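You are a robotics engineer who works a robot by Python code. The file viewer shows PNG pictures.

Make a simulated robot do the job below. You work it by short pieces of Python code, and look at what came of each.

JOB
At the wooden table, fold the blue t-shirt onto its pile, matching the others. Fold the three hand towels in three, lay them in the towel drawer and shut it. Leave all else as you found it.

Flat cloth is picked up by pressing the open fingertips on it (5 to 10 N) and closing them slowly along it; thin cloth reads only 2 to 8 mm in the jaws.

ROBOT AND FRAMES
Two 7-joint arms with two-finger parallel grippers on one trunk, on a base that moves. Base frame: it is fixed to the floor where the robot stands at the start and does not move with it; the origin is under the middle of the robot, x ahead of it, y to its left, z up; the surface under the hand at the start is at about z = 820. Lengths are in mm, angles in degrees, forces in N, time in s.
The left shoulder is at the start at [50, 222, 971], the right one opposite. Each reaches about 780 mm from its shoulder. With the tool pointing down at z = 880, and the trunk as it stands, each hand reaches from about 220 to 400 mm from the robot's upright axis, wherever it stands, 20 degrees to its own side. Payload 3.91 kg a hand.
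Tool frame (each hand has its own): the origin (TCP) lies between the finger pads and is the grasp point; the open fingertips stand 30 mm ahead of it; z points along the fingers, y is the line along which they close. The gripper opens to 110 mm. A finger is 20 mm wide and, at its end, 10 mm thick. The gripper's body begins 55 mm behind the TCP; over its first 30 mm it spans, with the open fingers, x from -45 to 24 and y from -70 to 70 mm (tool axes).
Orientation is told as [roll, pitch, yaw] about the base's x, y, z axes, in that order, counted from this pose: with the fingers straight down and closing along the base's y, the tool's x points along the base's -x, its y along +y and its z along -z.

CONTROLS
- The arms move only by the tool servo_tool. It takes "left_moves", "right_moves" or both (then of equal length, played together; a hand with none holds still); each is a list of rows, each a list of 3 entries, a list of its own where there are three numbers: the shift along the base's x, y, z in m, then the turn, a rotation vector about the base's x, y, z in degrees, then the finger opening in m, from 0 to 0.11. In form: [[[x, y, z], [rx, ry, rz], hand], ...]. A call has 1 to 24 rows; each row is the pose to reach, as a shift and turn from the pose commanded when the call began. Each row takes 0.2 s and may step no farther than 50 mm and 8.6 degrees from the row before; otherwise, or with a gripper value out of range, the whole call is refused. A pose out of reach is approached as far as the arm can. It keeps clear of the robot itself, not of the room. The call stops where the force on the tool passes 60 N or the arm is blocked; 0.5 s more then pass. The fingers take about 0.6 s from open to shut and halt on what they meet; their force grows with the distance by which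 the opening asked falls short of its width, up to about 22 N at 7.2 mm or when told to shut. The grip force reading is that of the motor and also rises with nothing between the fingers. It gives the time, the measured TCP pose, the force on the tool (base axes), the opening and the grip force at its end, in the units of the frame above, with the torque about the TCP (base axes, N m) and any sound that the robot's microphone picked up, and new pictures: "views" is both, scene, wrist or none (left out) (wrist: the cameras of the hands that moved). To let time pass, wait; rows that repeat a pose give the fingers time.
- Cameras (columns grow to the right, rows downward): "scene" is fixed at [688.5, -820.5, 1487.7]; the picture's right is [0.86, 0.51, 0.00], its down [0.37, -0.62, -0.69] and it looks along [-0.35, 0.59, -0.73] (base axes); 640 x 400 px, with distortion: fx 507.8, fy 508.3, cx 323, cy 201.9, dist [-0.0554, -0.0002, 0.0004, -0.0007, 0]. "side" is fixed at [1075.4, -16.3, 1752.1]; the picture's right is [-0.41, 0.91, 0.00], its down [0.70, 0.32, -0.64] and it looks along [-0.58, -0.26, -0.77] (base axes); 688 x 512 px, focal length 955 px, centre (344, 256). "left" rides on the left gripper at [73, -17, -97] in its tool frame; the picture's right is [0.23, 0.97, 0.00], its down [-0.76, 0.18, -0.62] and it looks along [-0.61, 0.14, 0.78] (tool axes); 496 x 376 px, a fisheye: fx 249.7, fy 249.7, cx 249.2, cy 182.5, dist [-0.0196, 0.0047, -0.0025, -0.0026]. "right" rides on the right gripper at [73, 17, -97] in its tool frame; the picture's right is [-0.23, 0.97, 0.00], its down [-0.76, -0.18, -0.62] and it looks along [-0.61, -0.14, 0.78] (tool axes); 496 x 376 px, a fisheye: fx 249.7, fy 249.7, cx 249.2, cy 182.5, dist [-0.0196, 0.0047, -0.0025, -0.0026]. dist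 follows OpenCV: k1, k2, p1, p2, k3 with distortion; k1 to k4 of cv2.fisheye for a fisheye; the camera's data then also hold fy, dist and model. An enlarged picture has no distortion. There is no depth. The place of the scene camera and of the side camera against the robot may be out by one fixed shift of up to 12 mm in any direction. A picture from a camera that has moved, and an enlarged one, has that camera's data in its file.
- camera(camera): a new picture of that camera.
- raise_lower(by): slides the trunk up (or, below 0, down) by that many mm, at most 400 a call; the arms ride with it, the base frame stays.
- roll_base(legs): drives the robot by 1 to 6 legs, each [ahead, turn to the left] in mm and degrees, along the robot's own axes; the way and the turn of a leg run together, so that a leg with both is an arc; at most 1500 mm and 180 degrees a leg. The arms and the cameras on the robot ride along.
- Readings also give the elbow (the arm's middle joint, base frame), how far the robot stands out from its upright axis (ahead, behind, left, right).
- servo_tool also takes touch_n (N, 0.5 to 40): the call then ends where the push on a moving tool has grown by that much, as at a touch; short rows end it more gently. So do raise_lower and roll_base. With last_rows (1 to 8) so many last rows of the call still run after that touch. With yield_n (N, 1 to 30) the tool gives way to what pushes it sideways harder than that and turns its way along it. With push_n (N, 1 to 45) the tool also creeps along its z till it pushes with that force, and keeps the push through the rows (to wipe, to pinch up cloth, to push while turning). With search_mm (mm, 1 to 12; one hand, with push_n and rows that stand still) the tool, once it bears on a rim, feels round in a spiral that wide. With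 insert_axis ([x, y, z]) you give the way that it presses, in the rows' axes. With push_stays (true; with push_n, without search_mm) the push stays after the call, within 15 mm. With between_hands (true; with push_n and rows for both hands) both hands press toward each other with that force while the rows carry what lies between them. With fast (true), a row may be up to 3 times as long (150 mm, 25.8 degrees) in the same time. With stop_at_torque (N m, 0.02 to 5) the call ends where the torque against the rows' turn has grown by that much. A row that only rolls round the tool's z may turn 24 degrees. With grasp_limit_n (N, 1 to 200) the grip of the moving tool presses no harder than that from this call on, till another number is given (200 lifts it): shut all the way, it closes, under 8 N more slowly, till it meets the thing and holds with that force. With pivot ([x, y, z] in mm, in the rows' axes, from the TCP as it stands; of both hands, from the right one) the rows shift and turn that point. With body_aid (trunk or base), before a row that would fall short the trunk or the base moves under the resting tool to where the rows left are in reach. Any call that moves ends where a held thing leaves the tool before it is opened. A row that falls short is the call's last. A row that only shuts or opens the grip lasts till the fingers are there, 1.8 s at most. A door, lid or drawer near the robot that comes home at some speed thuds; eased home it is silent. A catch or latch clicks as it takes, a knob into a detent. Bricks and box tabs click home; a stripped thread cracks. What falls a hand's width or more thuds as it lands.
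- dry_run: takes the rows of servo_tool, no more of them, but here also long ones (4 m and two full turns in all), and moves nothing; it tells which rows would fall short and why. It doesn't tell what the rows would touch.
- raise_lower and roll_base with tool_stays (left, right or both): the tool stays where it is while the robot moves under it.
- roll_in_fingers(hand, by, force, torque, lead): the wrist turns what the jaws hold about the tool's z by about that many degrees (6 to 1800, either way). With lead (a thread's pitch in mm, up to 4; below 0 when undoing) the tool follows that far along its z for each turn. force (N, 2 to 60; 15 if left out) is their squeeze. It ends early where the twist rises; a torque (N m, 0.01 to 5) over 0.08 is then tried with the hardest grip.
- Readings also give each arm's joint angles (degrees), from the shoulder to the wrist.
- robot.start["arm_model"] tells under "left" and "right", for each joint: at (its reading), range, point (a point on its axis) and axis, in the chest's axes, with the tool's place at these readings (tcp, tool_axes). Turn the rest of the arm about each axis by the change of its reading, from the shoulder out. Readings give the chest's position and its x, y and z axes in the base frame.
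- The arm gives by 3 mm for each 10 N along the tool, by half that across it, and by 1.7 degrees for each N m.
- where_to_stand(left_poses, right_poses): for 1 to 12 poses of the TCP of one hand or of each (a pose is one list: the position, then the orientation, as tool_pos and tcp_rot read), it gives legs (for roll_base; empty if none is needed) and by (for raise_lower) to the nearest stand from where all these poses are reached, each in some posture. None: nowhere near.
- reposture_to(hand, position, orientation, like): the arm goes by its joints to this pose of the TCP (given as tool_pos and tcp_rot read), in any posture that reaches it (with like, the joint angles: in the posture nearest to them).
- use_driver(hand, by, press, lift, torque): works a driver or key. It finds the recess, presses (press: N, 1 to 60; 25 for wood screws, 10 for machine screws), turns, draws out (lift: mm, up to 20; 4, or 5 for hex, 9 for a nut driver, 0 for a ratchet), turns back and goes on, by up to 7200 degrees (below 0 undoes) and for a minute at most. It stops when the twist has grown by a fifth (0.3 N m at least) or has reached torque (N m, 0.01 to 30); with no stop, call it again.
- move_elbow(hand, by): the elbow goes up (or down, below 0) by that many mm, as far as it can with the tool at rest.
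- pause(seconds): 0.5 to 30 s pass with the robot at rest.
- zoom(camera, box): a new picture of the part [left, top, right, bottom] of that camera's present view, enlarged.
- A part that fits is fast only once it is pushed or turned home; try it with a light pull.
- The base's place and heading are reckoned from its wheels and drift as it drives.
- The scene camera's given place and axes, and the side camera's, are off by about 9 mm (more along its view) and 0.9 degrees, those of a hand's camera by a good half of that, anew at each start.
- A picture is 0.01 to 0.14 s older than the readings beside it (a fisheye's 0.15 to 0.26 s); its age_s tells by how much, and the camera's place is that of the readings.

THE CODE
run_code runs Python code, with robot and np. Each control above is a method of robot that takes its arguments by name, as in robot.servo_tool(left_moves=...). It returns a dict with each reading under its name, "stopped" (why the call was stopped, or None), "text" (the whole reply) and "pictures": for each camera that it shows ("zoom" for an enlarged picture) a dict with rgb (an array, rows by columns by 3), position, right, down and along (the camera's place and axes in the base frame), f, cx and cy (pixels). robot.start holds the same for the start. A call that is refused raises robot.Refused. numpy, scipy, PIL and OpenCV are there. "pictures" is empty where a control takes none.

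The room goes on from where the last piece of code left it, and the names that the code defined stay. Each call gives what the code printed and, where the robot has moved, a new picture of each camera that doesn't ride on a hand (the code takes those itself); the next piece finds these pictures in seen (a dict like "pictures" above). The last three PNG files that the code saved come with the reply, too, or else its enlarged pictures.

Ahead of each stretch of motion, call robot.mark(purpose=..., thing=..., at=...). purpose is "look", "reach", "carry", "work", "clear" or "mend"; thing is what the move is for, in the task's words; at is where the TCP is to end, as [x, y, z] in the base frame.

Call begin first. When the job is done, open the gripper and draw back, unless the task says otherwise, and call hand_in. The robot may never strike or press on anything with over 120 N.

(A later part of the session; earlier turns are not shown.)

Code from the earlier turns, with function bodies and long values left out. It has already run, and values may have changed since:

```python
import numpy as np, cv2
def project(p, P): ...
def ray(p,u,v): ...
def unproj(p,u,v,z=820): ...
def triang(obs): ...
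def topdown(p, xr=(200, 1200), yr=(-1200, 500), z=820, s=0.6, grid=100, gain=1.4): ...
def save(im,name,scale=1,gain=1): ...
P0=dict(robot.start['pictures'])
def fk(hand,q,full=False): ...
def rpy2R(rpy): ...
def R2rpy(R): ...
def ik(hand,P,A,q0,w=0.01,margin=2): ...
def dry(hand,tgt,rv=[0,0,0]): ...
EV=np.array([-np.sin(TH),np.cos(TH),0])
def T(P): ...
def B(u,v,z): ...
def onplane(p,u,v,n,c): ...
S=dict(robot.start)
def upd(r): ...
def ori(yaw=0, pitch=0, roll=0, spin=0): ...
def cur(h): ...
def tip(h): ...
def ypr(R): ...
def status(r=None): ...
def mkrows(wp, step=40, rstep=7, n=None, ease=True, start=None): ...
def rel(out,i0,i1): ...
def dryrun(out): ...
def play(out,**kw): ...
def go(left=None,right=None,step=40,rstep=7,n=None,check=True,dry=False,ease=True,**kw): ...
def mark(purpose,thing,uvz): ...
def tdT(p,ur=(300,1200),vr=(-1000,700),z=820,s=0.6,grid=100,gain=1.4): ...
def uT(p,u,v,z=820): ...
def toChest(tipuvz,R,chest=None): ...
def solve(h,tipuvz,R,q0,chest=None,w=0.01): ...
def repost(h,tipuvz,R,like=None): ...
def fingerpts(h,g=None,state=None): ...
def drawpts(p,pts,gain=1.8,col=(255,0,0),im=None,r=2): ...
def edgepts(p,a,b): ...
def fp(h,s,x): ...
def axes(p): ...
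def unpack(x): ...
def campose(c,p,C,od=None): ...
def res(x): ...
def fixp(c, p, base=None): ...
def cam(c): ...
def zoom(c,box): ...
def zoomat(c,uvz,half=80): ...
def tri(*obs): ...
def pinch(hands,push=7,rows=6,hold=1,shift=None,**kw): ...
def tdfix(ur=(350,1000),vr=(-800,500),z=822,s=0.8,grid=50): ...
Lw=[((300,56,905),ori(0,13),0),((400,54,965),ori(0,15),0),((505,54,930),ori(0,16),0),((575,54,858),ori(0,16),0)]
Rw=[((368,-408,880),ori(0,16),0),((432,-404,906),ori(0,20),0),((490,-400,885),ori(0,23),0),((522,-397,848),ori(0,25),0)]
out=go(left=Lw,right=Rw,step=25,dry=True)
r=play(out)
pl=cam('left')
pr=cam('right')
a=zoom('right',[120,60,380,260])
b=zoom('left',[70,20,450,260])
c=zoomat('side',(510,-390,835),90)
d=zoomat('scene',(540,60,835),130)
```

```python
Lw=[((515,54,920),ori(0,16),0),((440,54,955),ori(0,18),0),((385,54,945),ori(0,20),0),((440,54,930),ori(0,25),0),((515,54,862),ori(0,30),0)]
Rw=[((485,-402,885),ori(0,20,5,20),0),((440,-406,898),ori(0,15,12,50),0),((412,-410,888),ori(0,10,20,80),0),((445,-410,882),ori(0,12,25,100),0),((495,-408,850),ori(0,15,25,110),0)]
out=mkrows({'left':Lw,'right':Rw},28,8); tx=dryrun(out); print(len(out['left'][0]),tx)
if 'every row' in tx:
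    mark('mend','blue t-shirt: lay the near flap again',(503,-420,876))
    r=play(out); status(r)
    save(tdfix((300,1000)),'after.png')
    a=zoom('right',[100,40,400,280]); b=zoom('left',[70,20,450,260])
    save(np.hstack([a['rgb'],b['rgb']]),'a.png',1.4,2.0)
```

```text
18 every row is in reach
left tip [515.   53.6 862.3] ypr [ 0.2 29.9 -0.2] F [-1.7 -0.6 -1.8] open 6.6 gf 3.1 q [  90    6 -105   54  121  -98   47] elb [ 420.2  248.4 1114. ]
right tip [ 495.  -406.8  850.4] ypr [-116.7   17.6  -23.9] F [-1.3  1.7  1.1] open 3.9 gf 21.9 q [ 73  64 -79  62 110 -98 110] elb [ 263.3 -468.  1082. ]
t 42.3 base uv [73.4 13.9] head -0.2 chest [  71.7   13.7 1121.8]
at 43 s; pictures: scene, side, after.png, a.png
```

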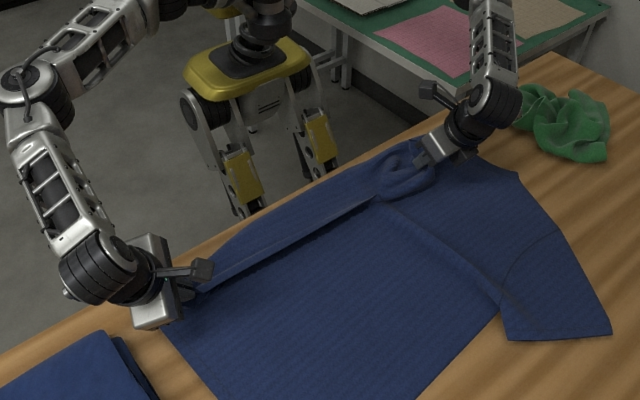

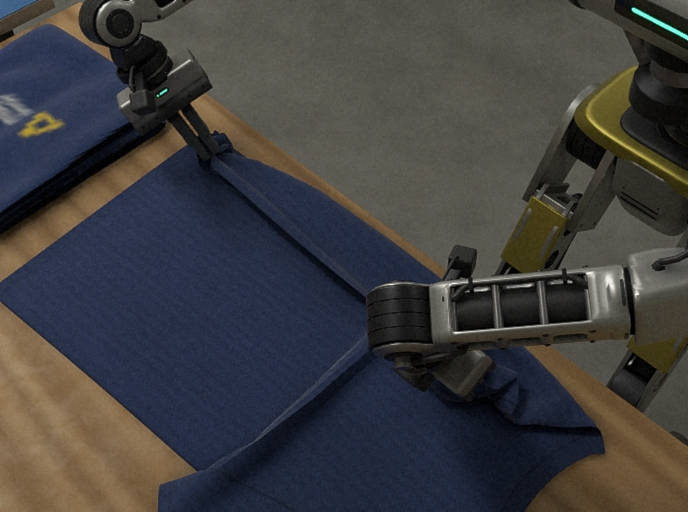

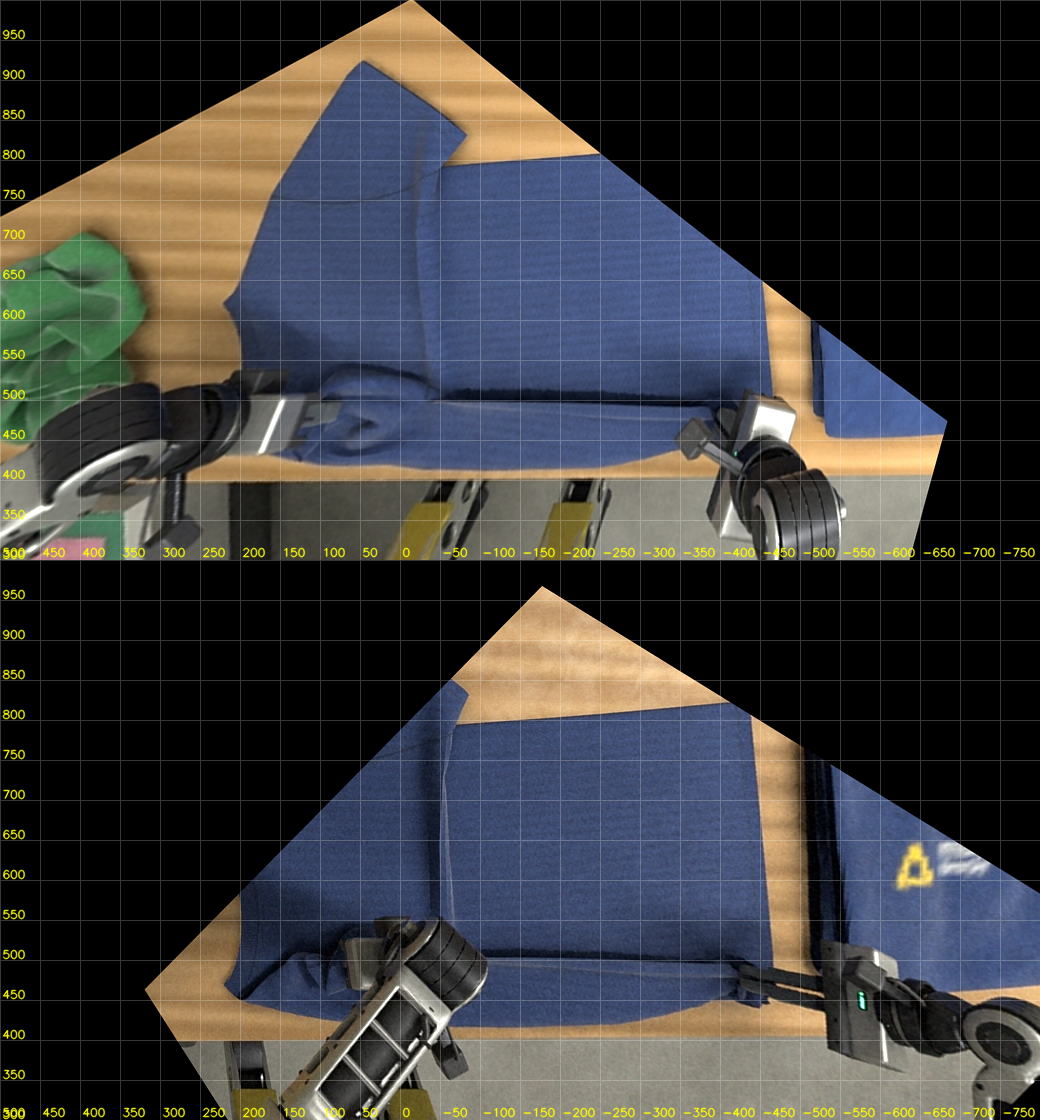

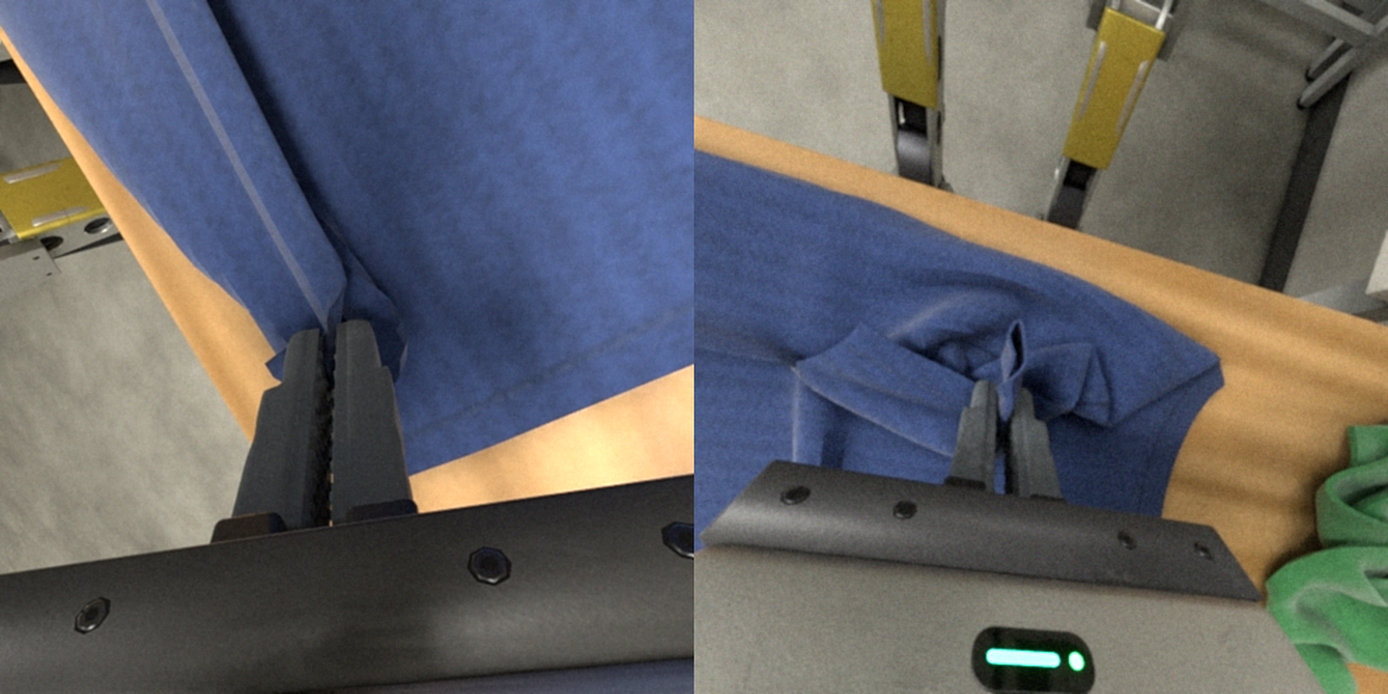

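```python
mark('work','blue t-shirt: lay the near flap down',(520,-425,868))
r=go(left=[((540,38,866),ori(0,28),0),((562,26,852),ori(0,24),0)],right=[((505,-410,848),None,0),((514,-412,842),None,0)],step=15); status(r)
mark('clear','blue t-shirt',(560,-430,960))
r=go(left=[((568,26,852),None,35),((590,28,872),ori(0,18),55),((590,35,940),ori(0,5),70)],right=[((526,-412,842),None,25),((545,-418,858),None,45),((555,-420,935),ori(0,5,15,90),60)],step=22); status(r)
save(tdfix((300,1000)),'after.png')
a=zoomat('scene',(490,-380,825),130); b=zoomat('side',(490,60,825),150)
save(np.hstack([b['rgb'],np.pad(a['rgb'],((0,115),(0,0),(0,0)))]),'b.png',1,2.2)
```

```text
left tip [562.6  26.2 851.8] ypr [ 0.1 24.   0.3] F [-0.7 -1.1 -1.1] open 4.3 gf 22.0 q [  87   -7 -106   31  116  -99   37] elb [ 414.5  182.  1101. ]
right tip [ 513.6 -412.7  841.8] ypr [-116.6   17.6  -23.8] F [-0.7  0.7  0.8] open 3.9 gf 21.6 q [ 73  59 -79  53 109 -99 106] elb [ 284.9 -454.4 1076. ]
t 44.6 base uv [73.5 13.9] head -0.2 chest [  71.9   13.6 1121.8]
left tip [589.6  34.9 940.6] ypr [-0.1  5.  -0.1] F [-0.8  0.4 -0.6] open 68.2 gf 0.0 q [ 104    6 -107   60  114  -87   50] elb [ 413.6  245.9 1186. ]
right tip [ 555.1 -420.5  934.8] ypr [-91.5  14.3  -5. ] F [-1.5 -0.3 -0.5] open 61.2 gf 0.0 q [  86   60  -78   61   99 -101   94] elb [ 286.  -457.2 1116. ]
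t 47.0 base uv [73.5 13.9] head -0.2 chest [  71.9   13.6 1121.7]
at 47 s; pictures: scene, side, after.png, b.png
```

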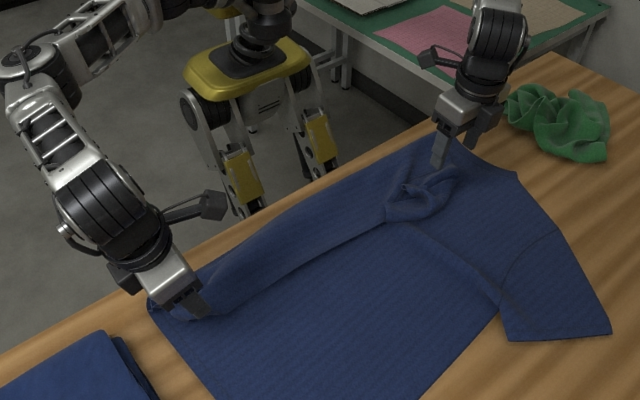

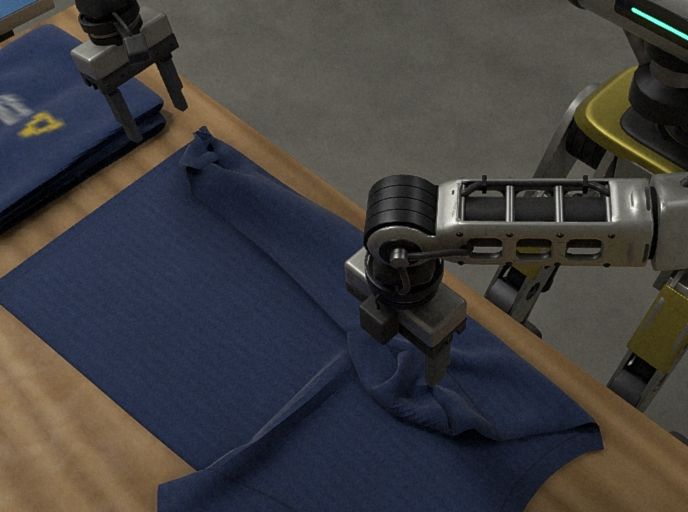

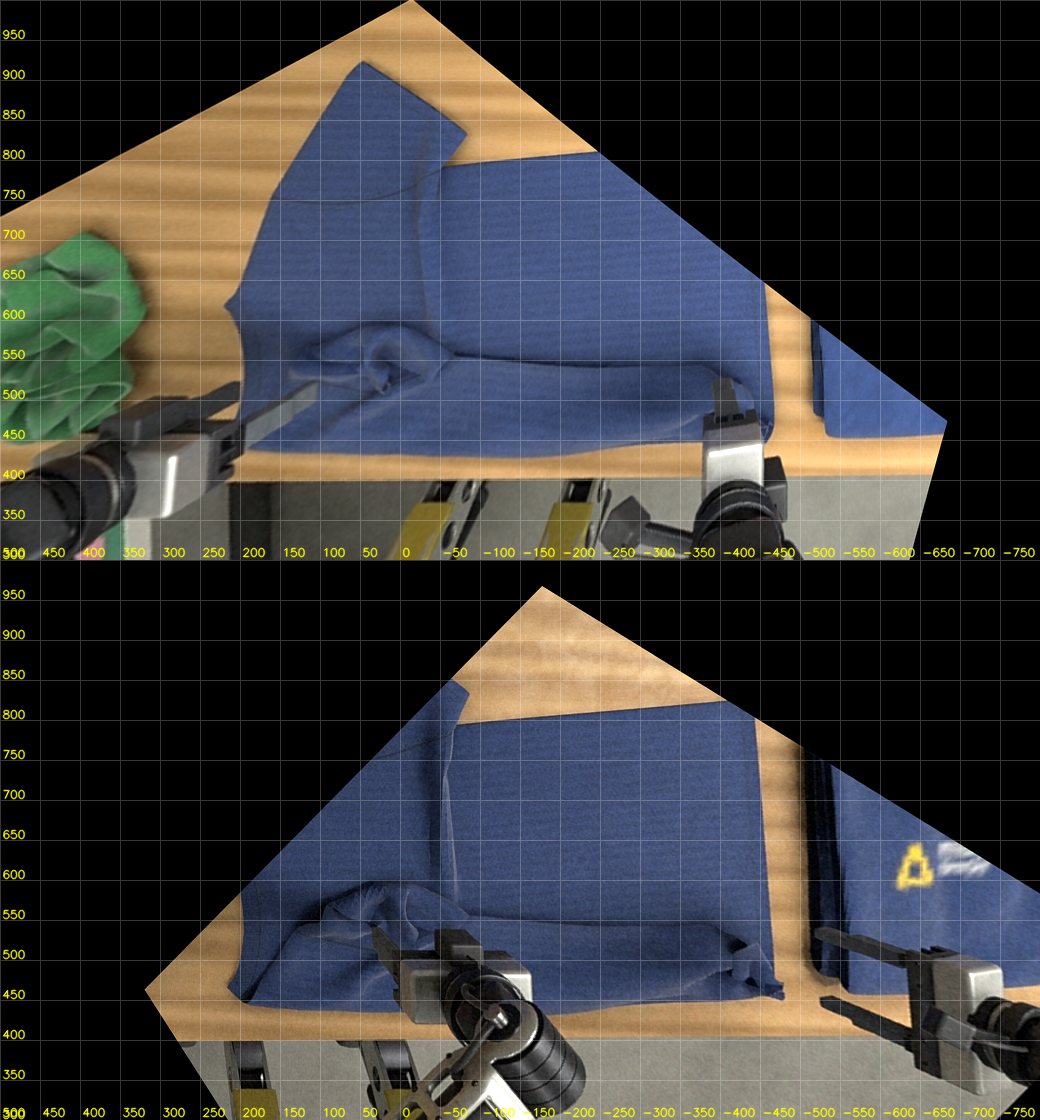

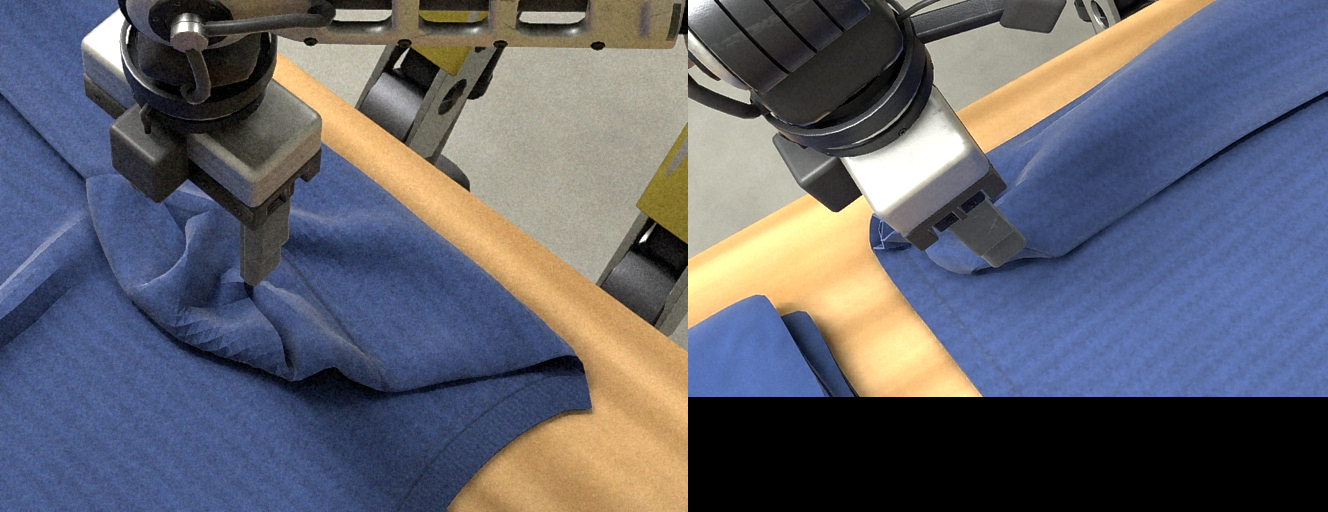

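```python
a=zoomat('left',(550,30,830),100); b=zoomat('scene',(550,30,830),85); c=zoomat('side',(490,-420,828),70); d=zoomat('right',(490,-420,828),80)
save(np.hstack([a['rgb'],d['rgb']]),'a.png',1.4,2.0)
save(np.hstack([np.pad(b['rgb'],((0,115),(0,0),(0,0))),c['rgb']]),'b.png',1,2.4)
```

```text
at 47 s; pictures: a.png, b.png
```

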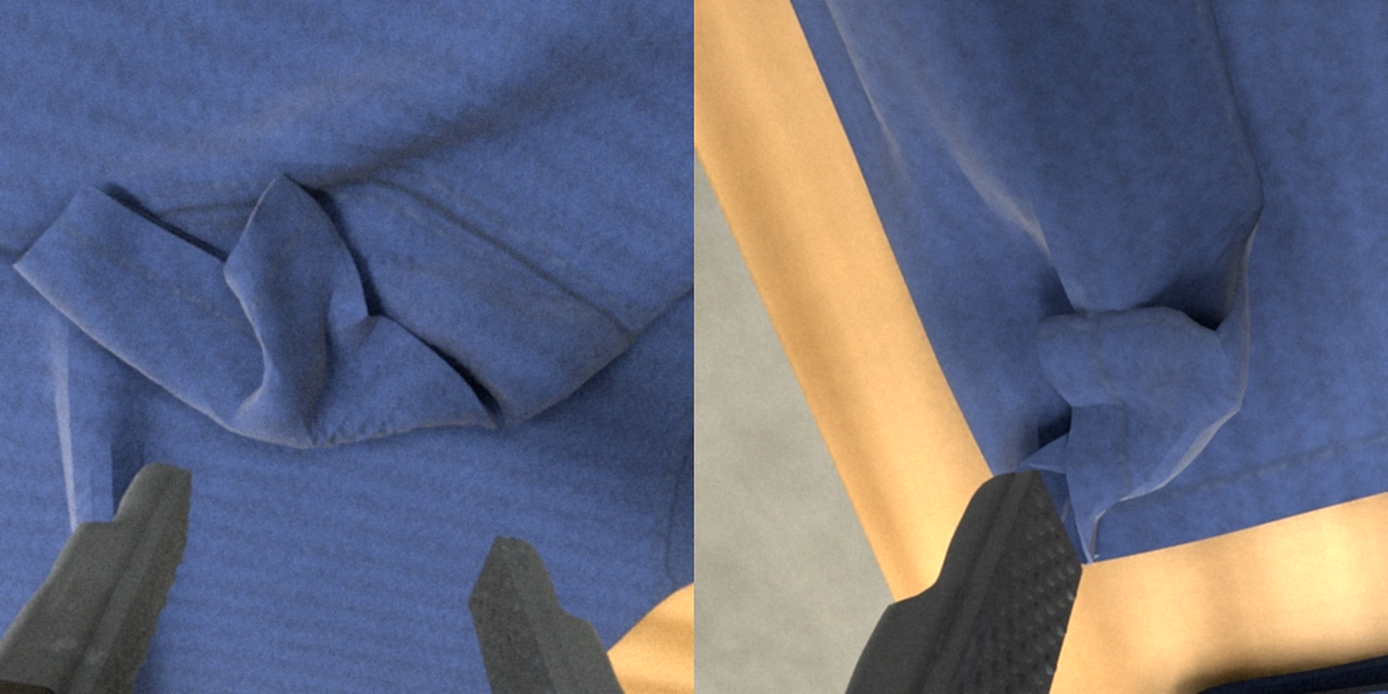

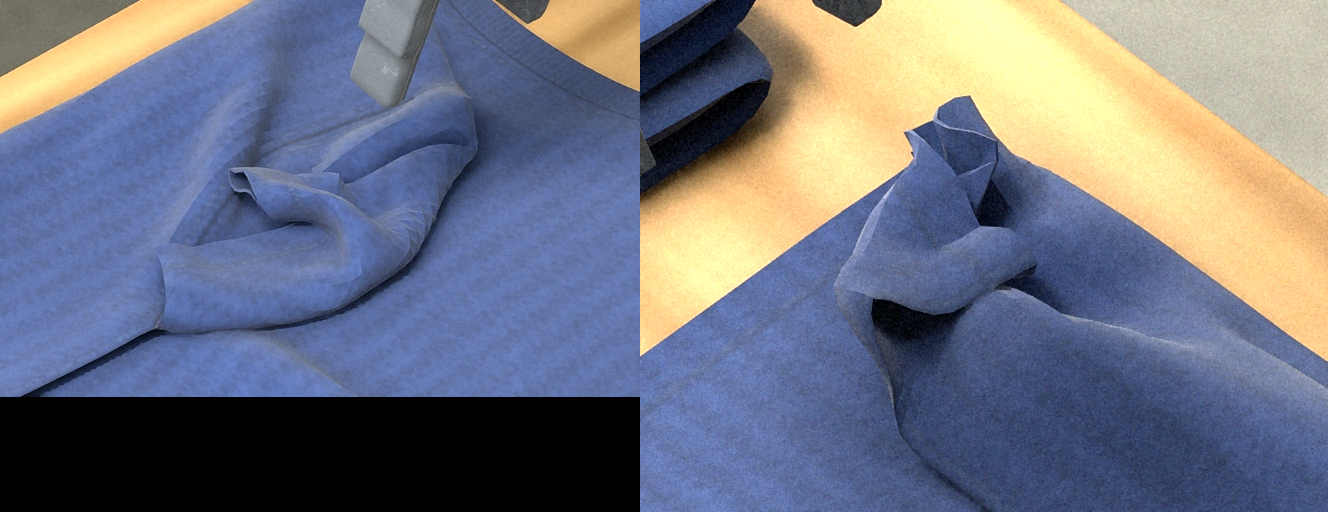

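```python
print('tip',tri((a,203,126),(b,231,170)))
print('cuff low',tri((a,64,132),(b,158,245)),'pit',tri((a,11,188),(b,155,329)))
print('notch',tri((a,266,226),(b,340,177)))
print('hem tip',tri((c,905-640,131),(d,(1092-694)/1.4,560/1.4)))
print('hem lump',tri((c,1033-640,268),(d,(1040-694)/1.4,320/1.4)))
print('hem lump2',tri((c,872-640,300),(d,(1218-694)/1.4,328/1.4)))
```

```text
tip (array([522.1,   3.7, 841.2]), array([0.4, 0.4]))
cuff low (array([537. , -52. , 843.3]), array([0.2, 0.2])) pit (array([564.1, -77.8, 833.9]), array([0.3, 0.3]))
notch (array([552.5,  38.9, 839.4]), array([0.2, 0.2]))
hem tip (array([ 481.8, -462.3,  839.9]), array([0.3, 0.3]))
hem lump (array([ 489.3, -398.1,  838.6]), array([0.4, 0.4]))
hem lump2 (array([ 535.2, -407.8,  851.5]), array([0.5, 0.5]))
at 47 s; pictures: none, as the robot has not moved
```

```python
z1=zoom('side',[430,40,688,420]); z2=zoom('scene',[130,0,400,230])
save(z1['rgb'],'z1.png',1.3,1.8); save(z2['rgb'],'z2.png',1.5,2.2)
```

```text
at 47 s; pictures: z1.png, z2.png
```

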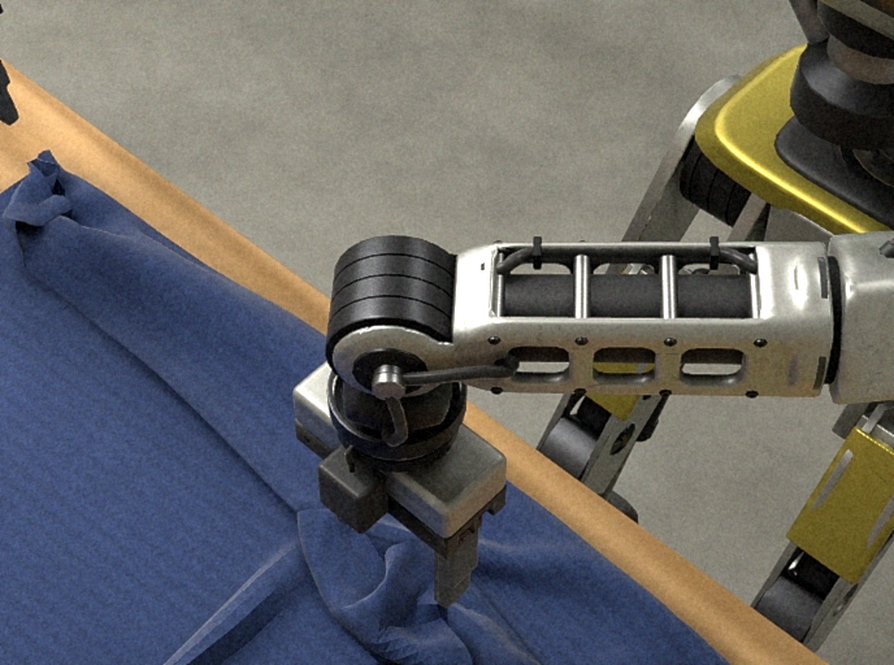

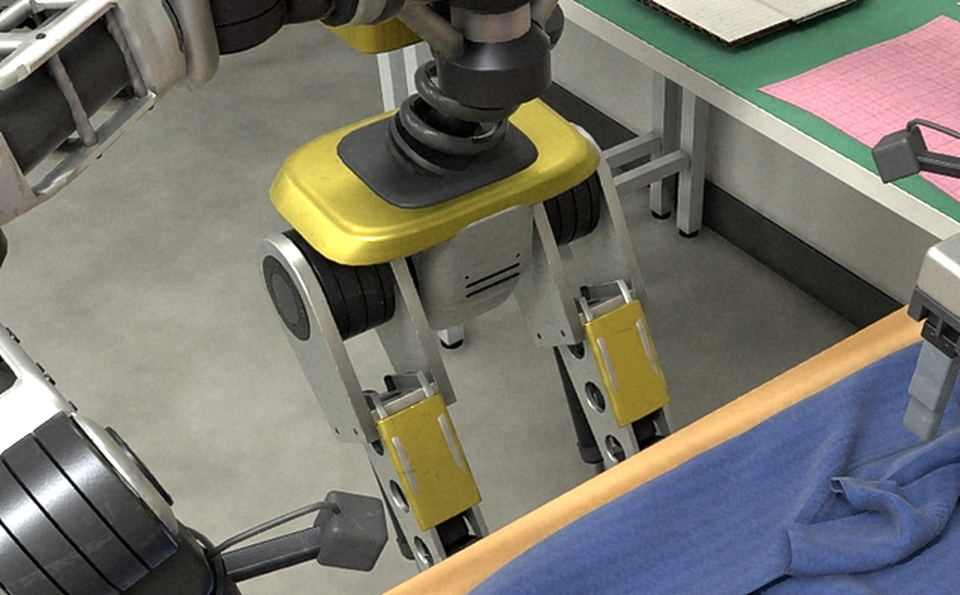

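```python
b0=T([*S['robot x, y, heading'][:2],0])
print('pelvis R front',tri((z1,700/1.3,150/1.3),(z2,362/1.5,263/1.5))[0]-b0)
print('L plate top inner',tri((z1,858/1.3,430/1.3),(z2,585/1.5,323/1.5)),b0)
print('L plate low inner',tri((z1,786/1.3,537/1.3),(z2,619/1.5,426/1.5)))
print('L plate low outer',tri((z1,855/1.3,583/1.3),(z2,668/1.5,402/1.5)))
print('L knee', T(onplane(z1,780/1.3,610/1.3,EV,14+120))-b0)
print('waist', T(onplane(z2,520/1.5,95/1.5,EV,14-20))-b0)
# chest front from the start pictures
print('chest light',triang([(fixp('scene',P0['scene']),289,18),(fixp('side',P0['side']),660,101)]))
```

```text
pelvis R front [  -3.2 -125.2  819. ]
L plate top inner (array([101.5, 103.4, 673.2]), array([0.9, 0.9])) [73.5 13.9  0. ]
L plate low inner (array([160.8, 100.9, 577.8]), array([1., 1.]))
L plate low outer (array([158.8, 167.1, 575.6]), array([0.7, 0.7]))
L knee [134.2 120.1 552. ]
waist [ 96.3 -19.9 985.1]
chest light (array([ 155.2,  -29.5, 1004.1]), [0.5979077063443636, 0.597907706344417])
at 47 s; pictures: none, as the robot has not moved
```

```python
mark('mend','blue t-shirt: take the raised sleeve tip and hem corner',(490,-452,860))
r=go(left=[((535,8,890),ori(75,0),34),((527,5,862),ori(90,0),32),((527,5,833),None,32)],
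     right=[((498,-447,890),ori(-90,2),34),((490,-452,862),ori(-90,0),32),((490,-452,831),None,32)],step=22,rstep=8); status(r)
a=zoomat('left',(527,5,835),70); d=zoomat('right',(490,-452,835),70)
save(np.hstack([a['rgb'],d['rgb']]),'a.png',1.4,2.2)
```

```text
left tip [527.3   5.5 832.7] ypr [90.1 -0.2 -0. ] F [-0.7 -1.1  1.5] open 31.2 gf 0.0 q [ 104    3 -124   81  112  -62  158] elb [ 413.4  235.1 1184. ]
right tip [ 489.8 -451.4  831.2] ypr [-90.3   0.3   0.1] F [-1.2 -0.9  1.1] open 31.2 gf 0.0 q [ 74  76 -83  89  87 -80 102] elb [ 207.7 -493.4 1100. ]
t 50.2 base uv [73.5 13.9] head -0.2 chest [  71.7   13.7 1122.9]
at 50 s; pictures: scene, side, a.png
```

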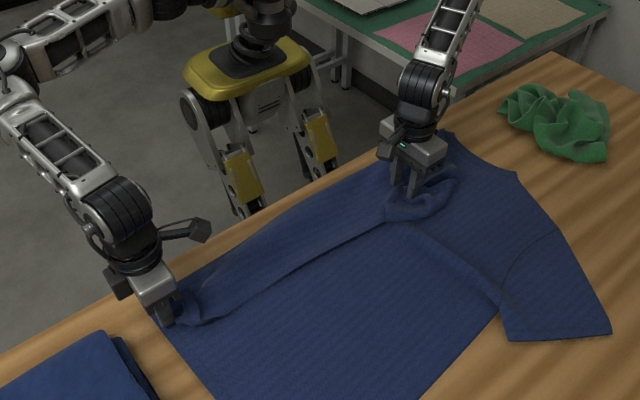

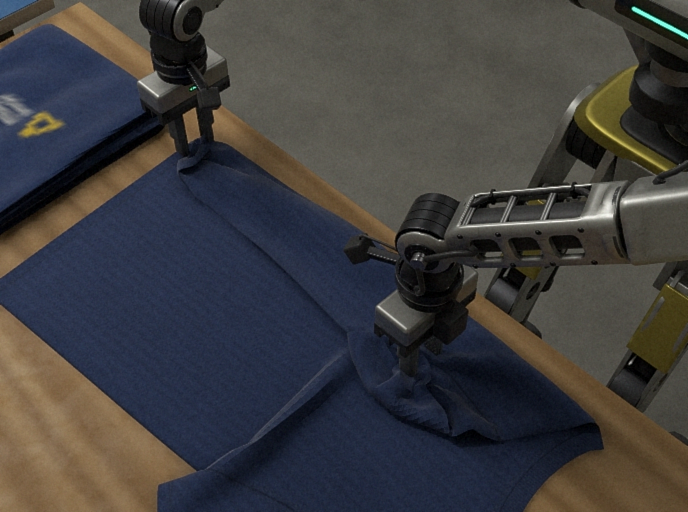

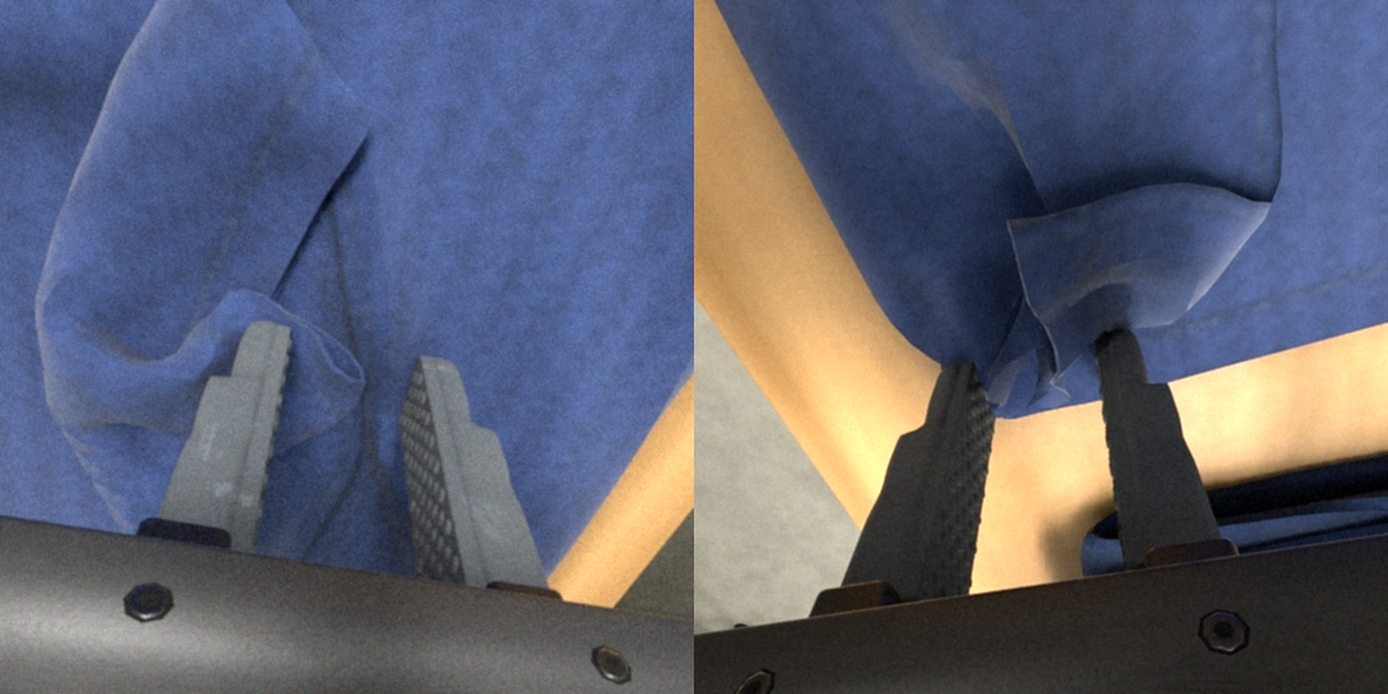

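```python
mark('mend','blue t-shirt: draw sleeve and hem corner flat',(515,-455,885))
r=go(left=[((539,5,832),None,0),((539,5,832),None,0)],right=[((497,-452,831),None,0),((497,-452,831),None,0)],n=5,ease=False); status(r)
r=go(left=[((565,8,868),None,0)],right=[((512,-456,856),None,0)],step=15); status(r)
a=zoomat('left',(560,5,845),80); d=zoomat('right',(510,-445,840),75)
save(np.hstack([a['rgb'],d['rgb']]),'a.png',1.4,2.2)
b=zoomat('scene',(550,20,840),85); c=zoomat('side',(500,-430,835),75)
save(np.hstack([np.pad(b['rgb'],((0,115),(0,0),(0,0))),c['rgb']]),'b.png',1,2.4)
```

```text
left tip [538.2   4.7 832.1] ypr [90.1 -0.1  0. ] F [-0.9 -0.9 -1. ] open 2.3 gf 21.3 q [ 103    3 -123   78  112  -62  156] elb [ 414.6  232.4 1179. ]
right tip [ 497.7 -452.1  831.2] ypr [-90.3   0.4   0. ] F [-0.9 -0.7  0.7] open 3.1 gf 22.0 q [ 74  75 -83  86  87 -81 102] elb [ 215.2 -490.5 1098. ]
t 52.2 base uv [73.5 13.9] head -0.2 chest [  71.8   13.6 1122.8]
left tip [566.1   8.3 868.5] ypr [90.1 -0.1  0. ] F [-0.7 -0.5 -1.1] open 2.3 gf 21.8 q [ 104    3 -120   71  114  -69  150] elb [ 413.3  233.  1186. ]
right tip [ 511.2 -456.3  855.8] ypr [-90.3   0.4   0. ] F [-0.6 -1.7  0.1] open 3.1 gf 22.5 q [ 76  73 -81  83  87 -85 100] elb [ 224.9 -487.9 1101. ]
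t 53.5 base uv [73.5 13.9] head -0.2 chest [  71.8   13.6 1122.8]
at 53 s; pictures: scene, side, a.png, b.png
```

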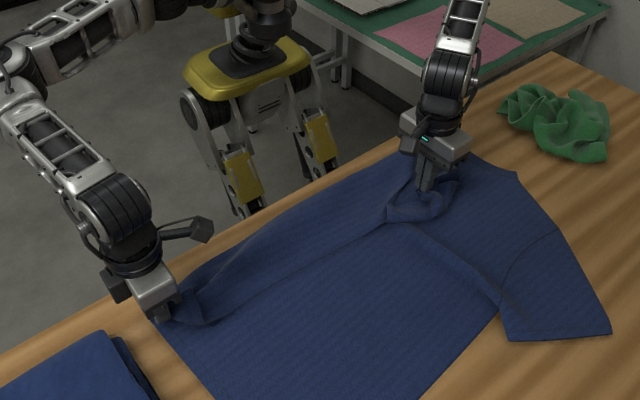

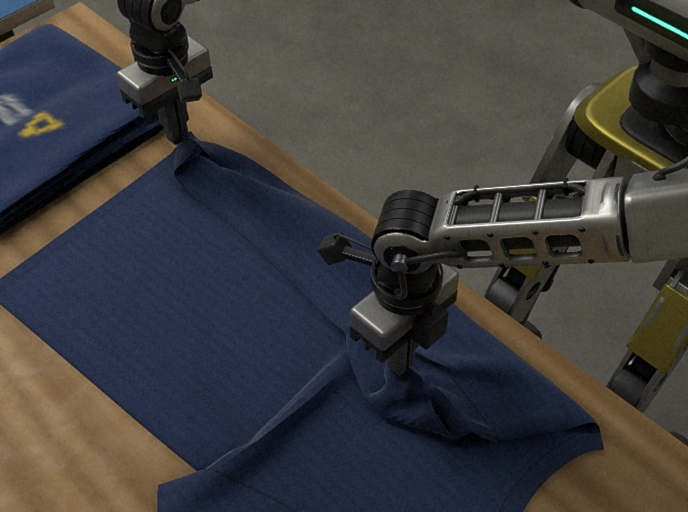

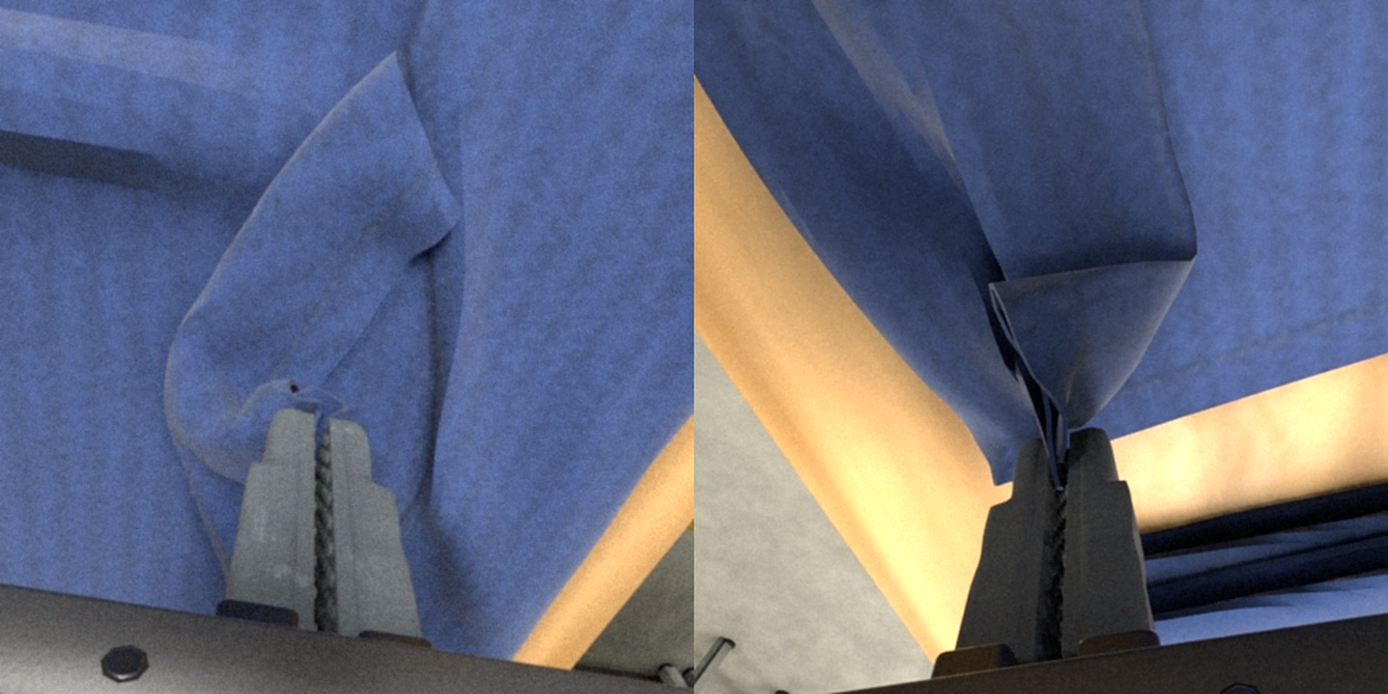

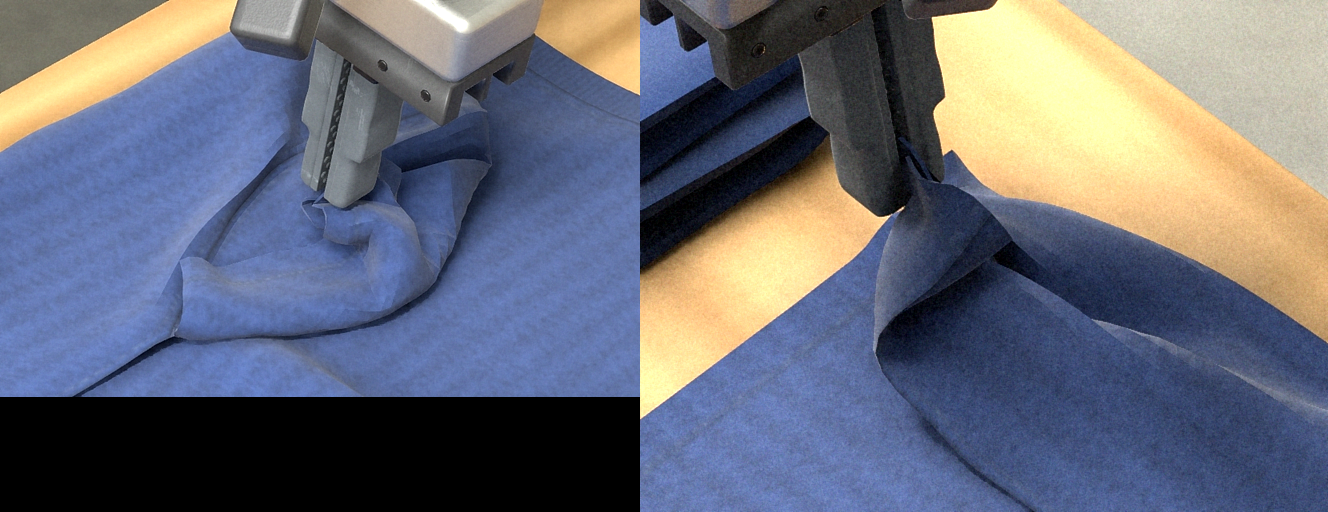

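```python
Rl=ori(0,-8,0,-80)
mark('mend','blue t-shirt: draw sleeve and hem flat',(668,30,868))
r=go(left=[((615,18,880),ori(0,-2,0,-88),0),((672,30,842),Rl,0)],right=[((520,-468,852),None,0),((522,-472,836),None,0)],step=18); status(r)
save(tdfix((350,1000)),'after.png')
b=zoomat('scene',(600,20,830),130); c=zoomat('side',(500,-430,835),75)
save(np.hstack([np.pad(b['rgb'],((0,115),(0,0),(0,0))),c['rgb']]),'b.png',1,2.4)
```

```text
left tip [671.9  29.4 841.4] ypr [80.  -1.5 -8.1] F [-0.2  0.7  0.6] open 2.3 gf 22.0 q [  94   -4 -120   42  110  -68  123] elb [ 417.2  197.  1132. ]
right tip [ 522.6 -472.   836.3] ypr [-90.3   0.4   0. ] F [ 0.1 -1.5  2.6] open 3.1 gf 22.1 q [ 77  70 -85  76  88 -82  96] elb [ 236.7 -482.4 1097. ]
t 55.6 base uv [73.5 13.9] head -0.2 chest [  71.9   13.6 1121.9]
at 56 s; pictures: scene, side, after.png, b.png
```

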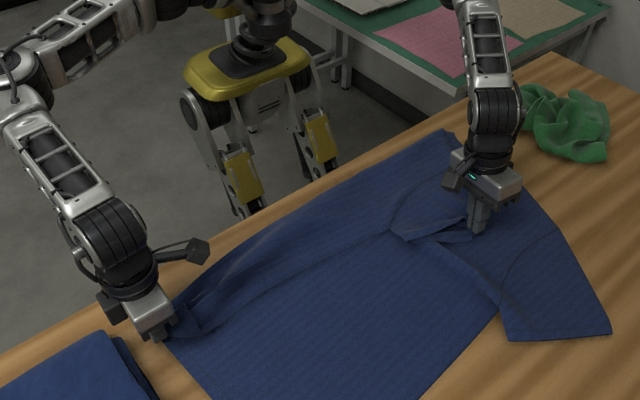

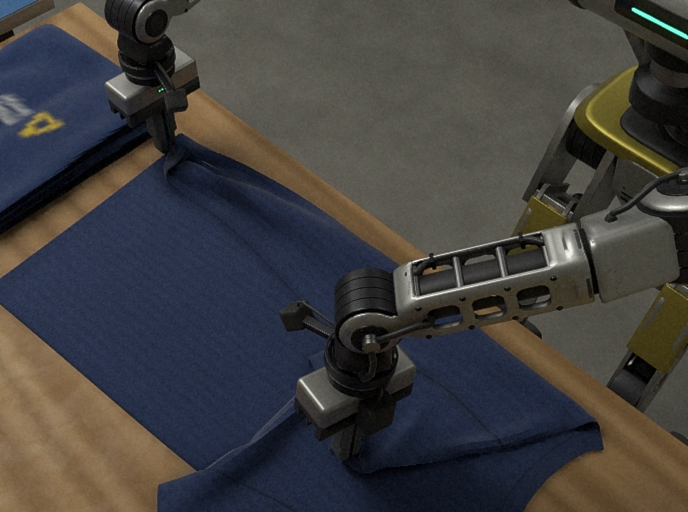

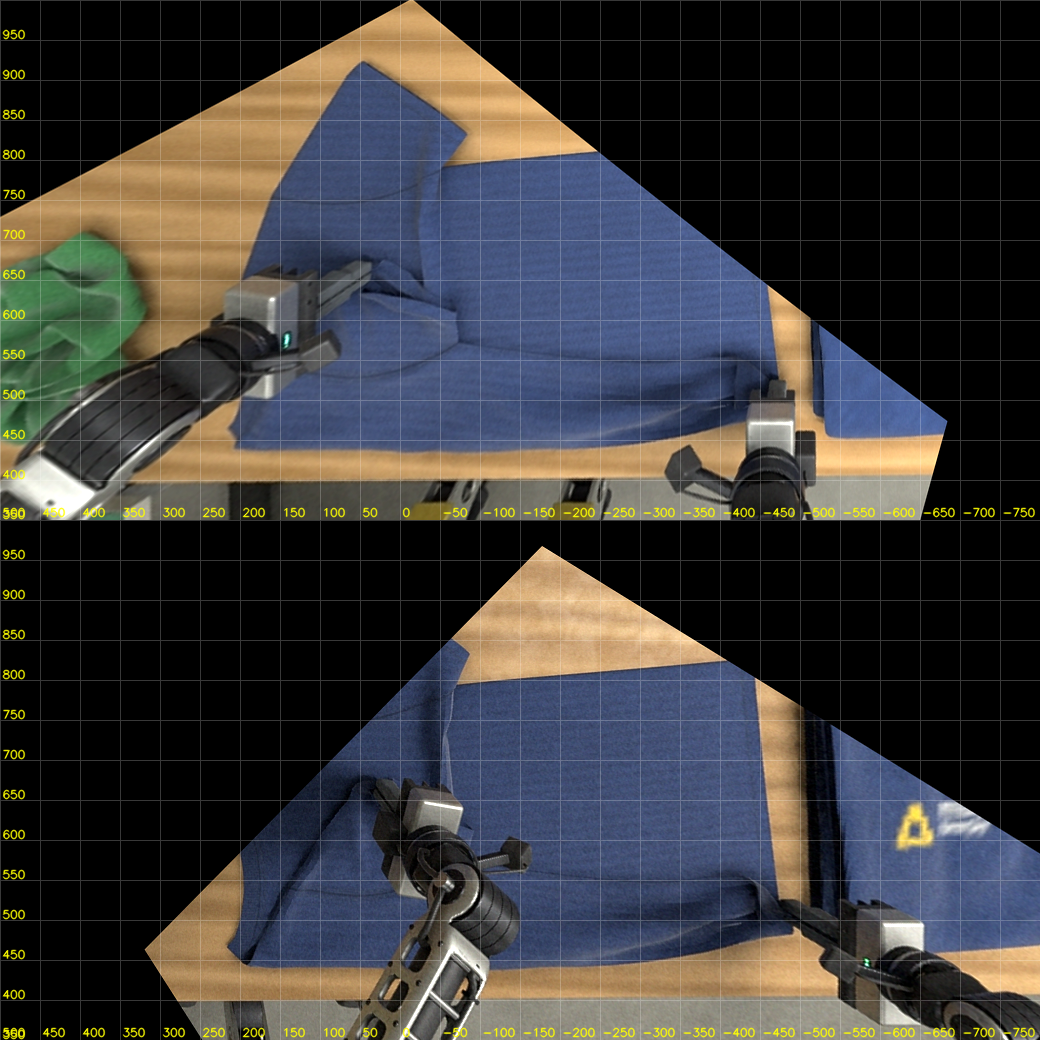

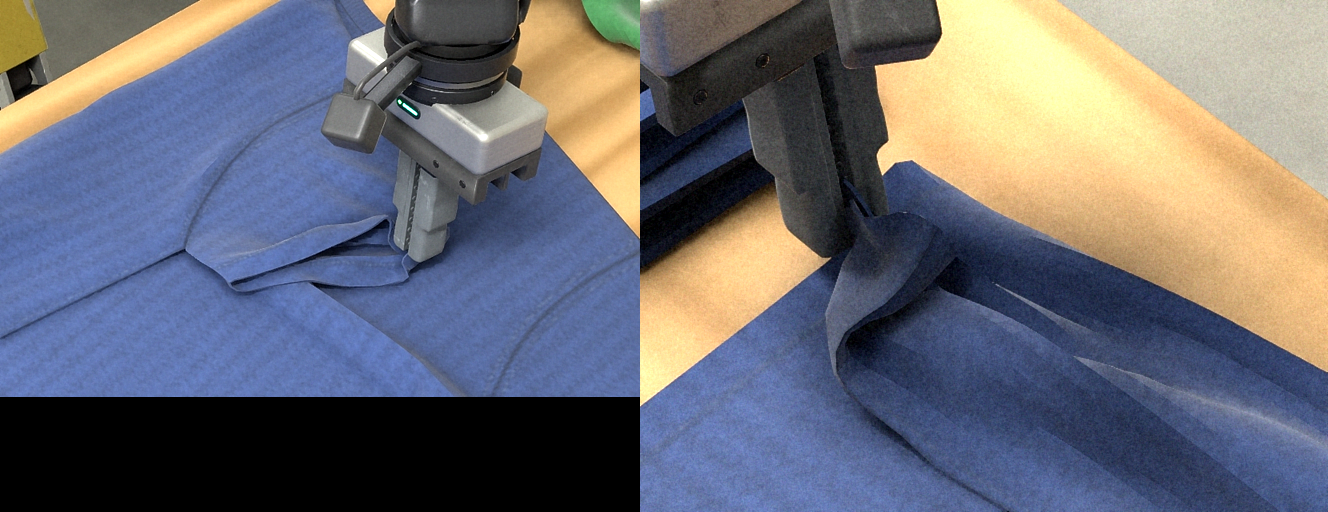

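```python
mark('mend','blue t-shirt: ease the hem fold back',(470,-472,862))
r=go(left=[((673,30,838),None,0),((674,30,834),None,0)],right=[((495,-472,846),None,0),((470,-473,833),None,0)],step=15); status(r)
mark('clear','blue t-shirt',(490,-455,925))
r=go(left=[((680,30,835),None,20),((688,32,860),None,36),((660,45,930),ori(0,-10,0,-60),50)],right=[((470,-473,833),None,22),((474,-470,858),None,32),((490,-455,895),None,34)],step=22); status(r)
save(tdfix((350,1000)),'after.png')
d=zoomat('right',(500,-435,832),85); c=zoomat('side',(500,-430,835),75)
save(np.hstack([np.pad(d['rgb'],((0,16),(0,0),(0,0))),c['rgb']]),'b.png',1.2,2.4)
```

```text
left tip [673.7  30.4 834.4] ypr [80.1 -1.5 -8. ] F [-1.  -2.3 -0.7] open 2.3 gf 23.2 q [  93   -4 -120   40  110  -67  122] elb [ 417.   194.8 1126. ]
right tip [ 469.5 -473.1  832.9] ypr [-90.3   0.4   0. ] F [0.6 1.2 1.3] open 3.1 gf 22.3 q [ 74  81 -85  90  88 -80  99] elb [ 186.5 -499.3 1106. ]
t 57.1 base uv [73.5 13.9] head -0.2 chest [  71.7   13.7 1122. ]
left tip [659.8  45.8 929.6] ypr [60.3 -5.1 -8.5] F [-2.  -0.2  0.3] open 48.4 gf 0.1 q [ 106    4 -117   56  110  -72  108] elb [ 411.8  236.7 1194. ]
right tip [ 490.4 -455.   895. ] ypr [-90.1   0.4  -0.1] F [-0.6 -0.8 -0.8] open 32.0 gf 0.0 q [ 80  78 -80  89  88 -91 102] elb [ 204.  -494.8 1111. ]
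t 59.2 base uv [73.5 13.9] head -0.2 chest [  71.9   13.6 1121.8]
at 59 s; pictures: scene, side, after.png, b.png
```

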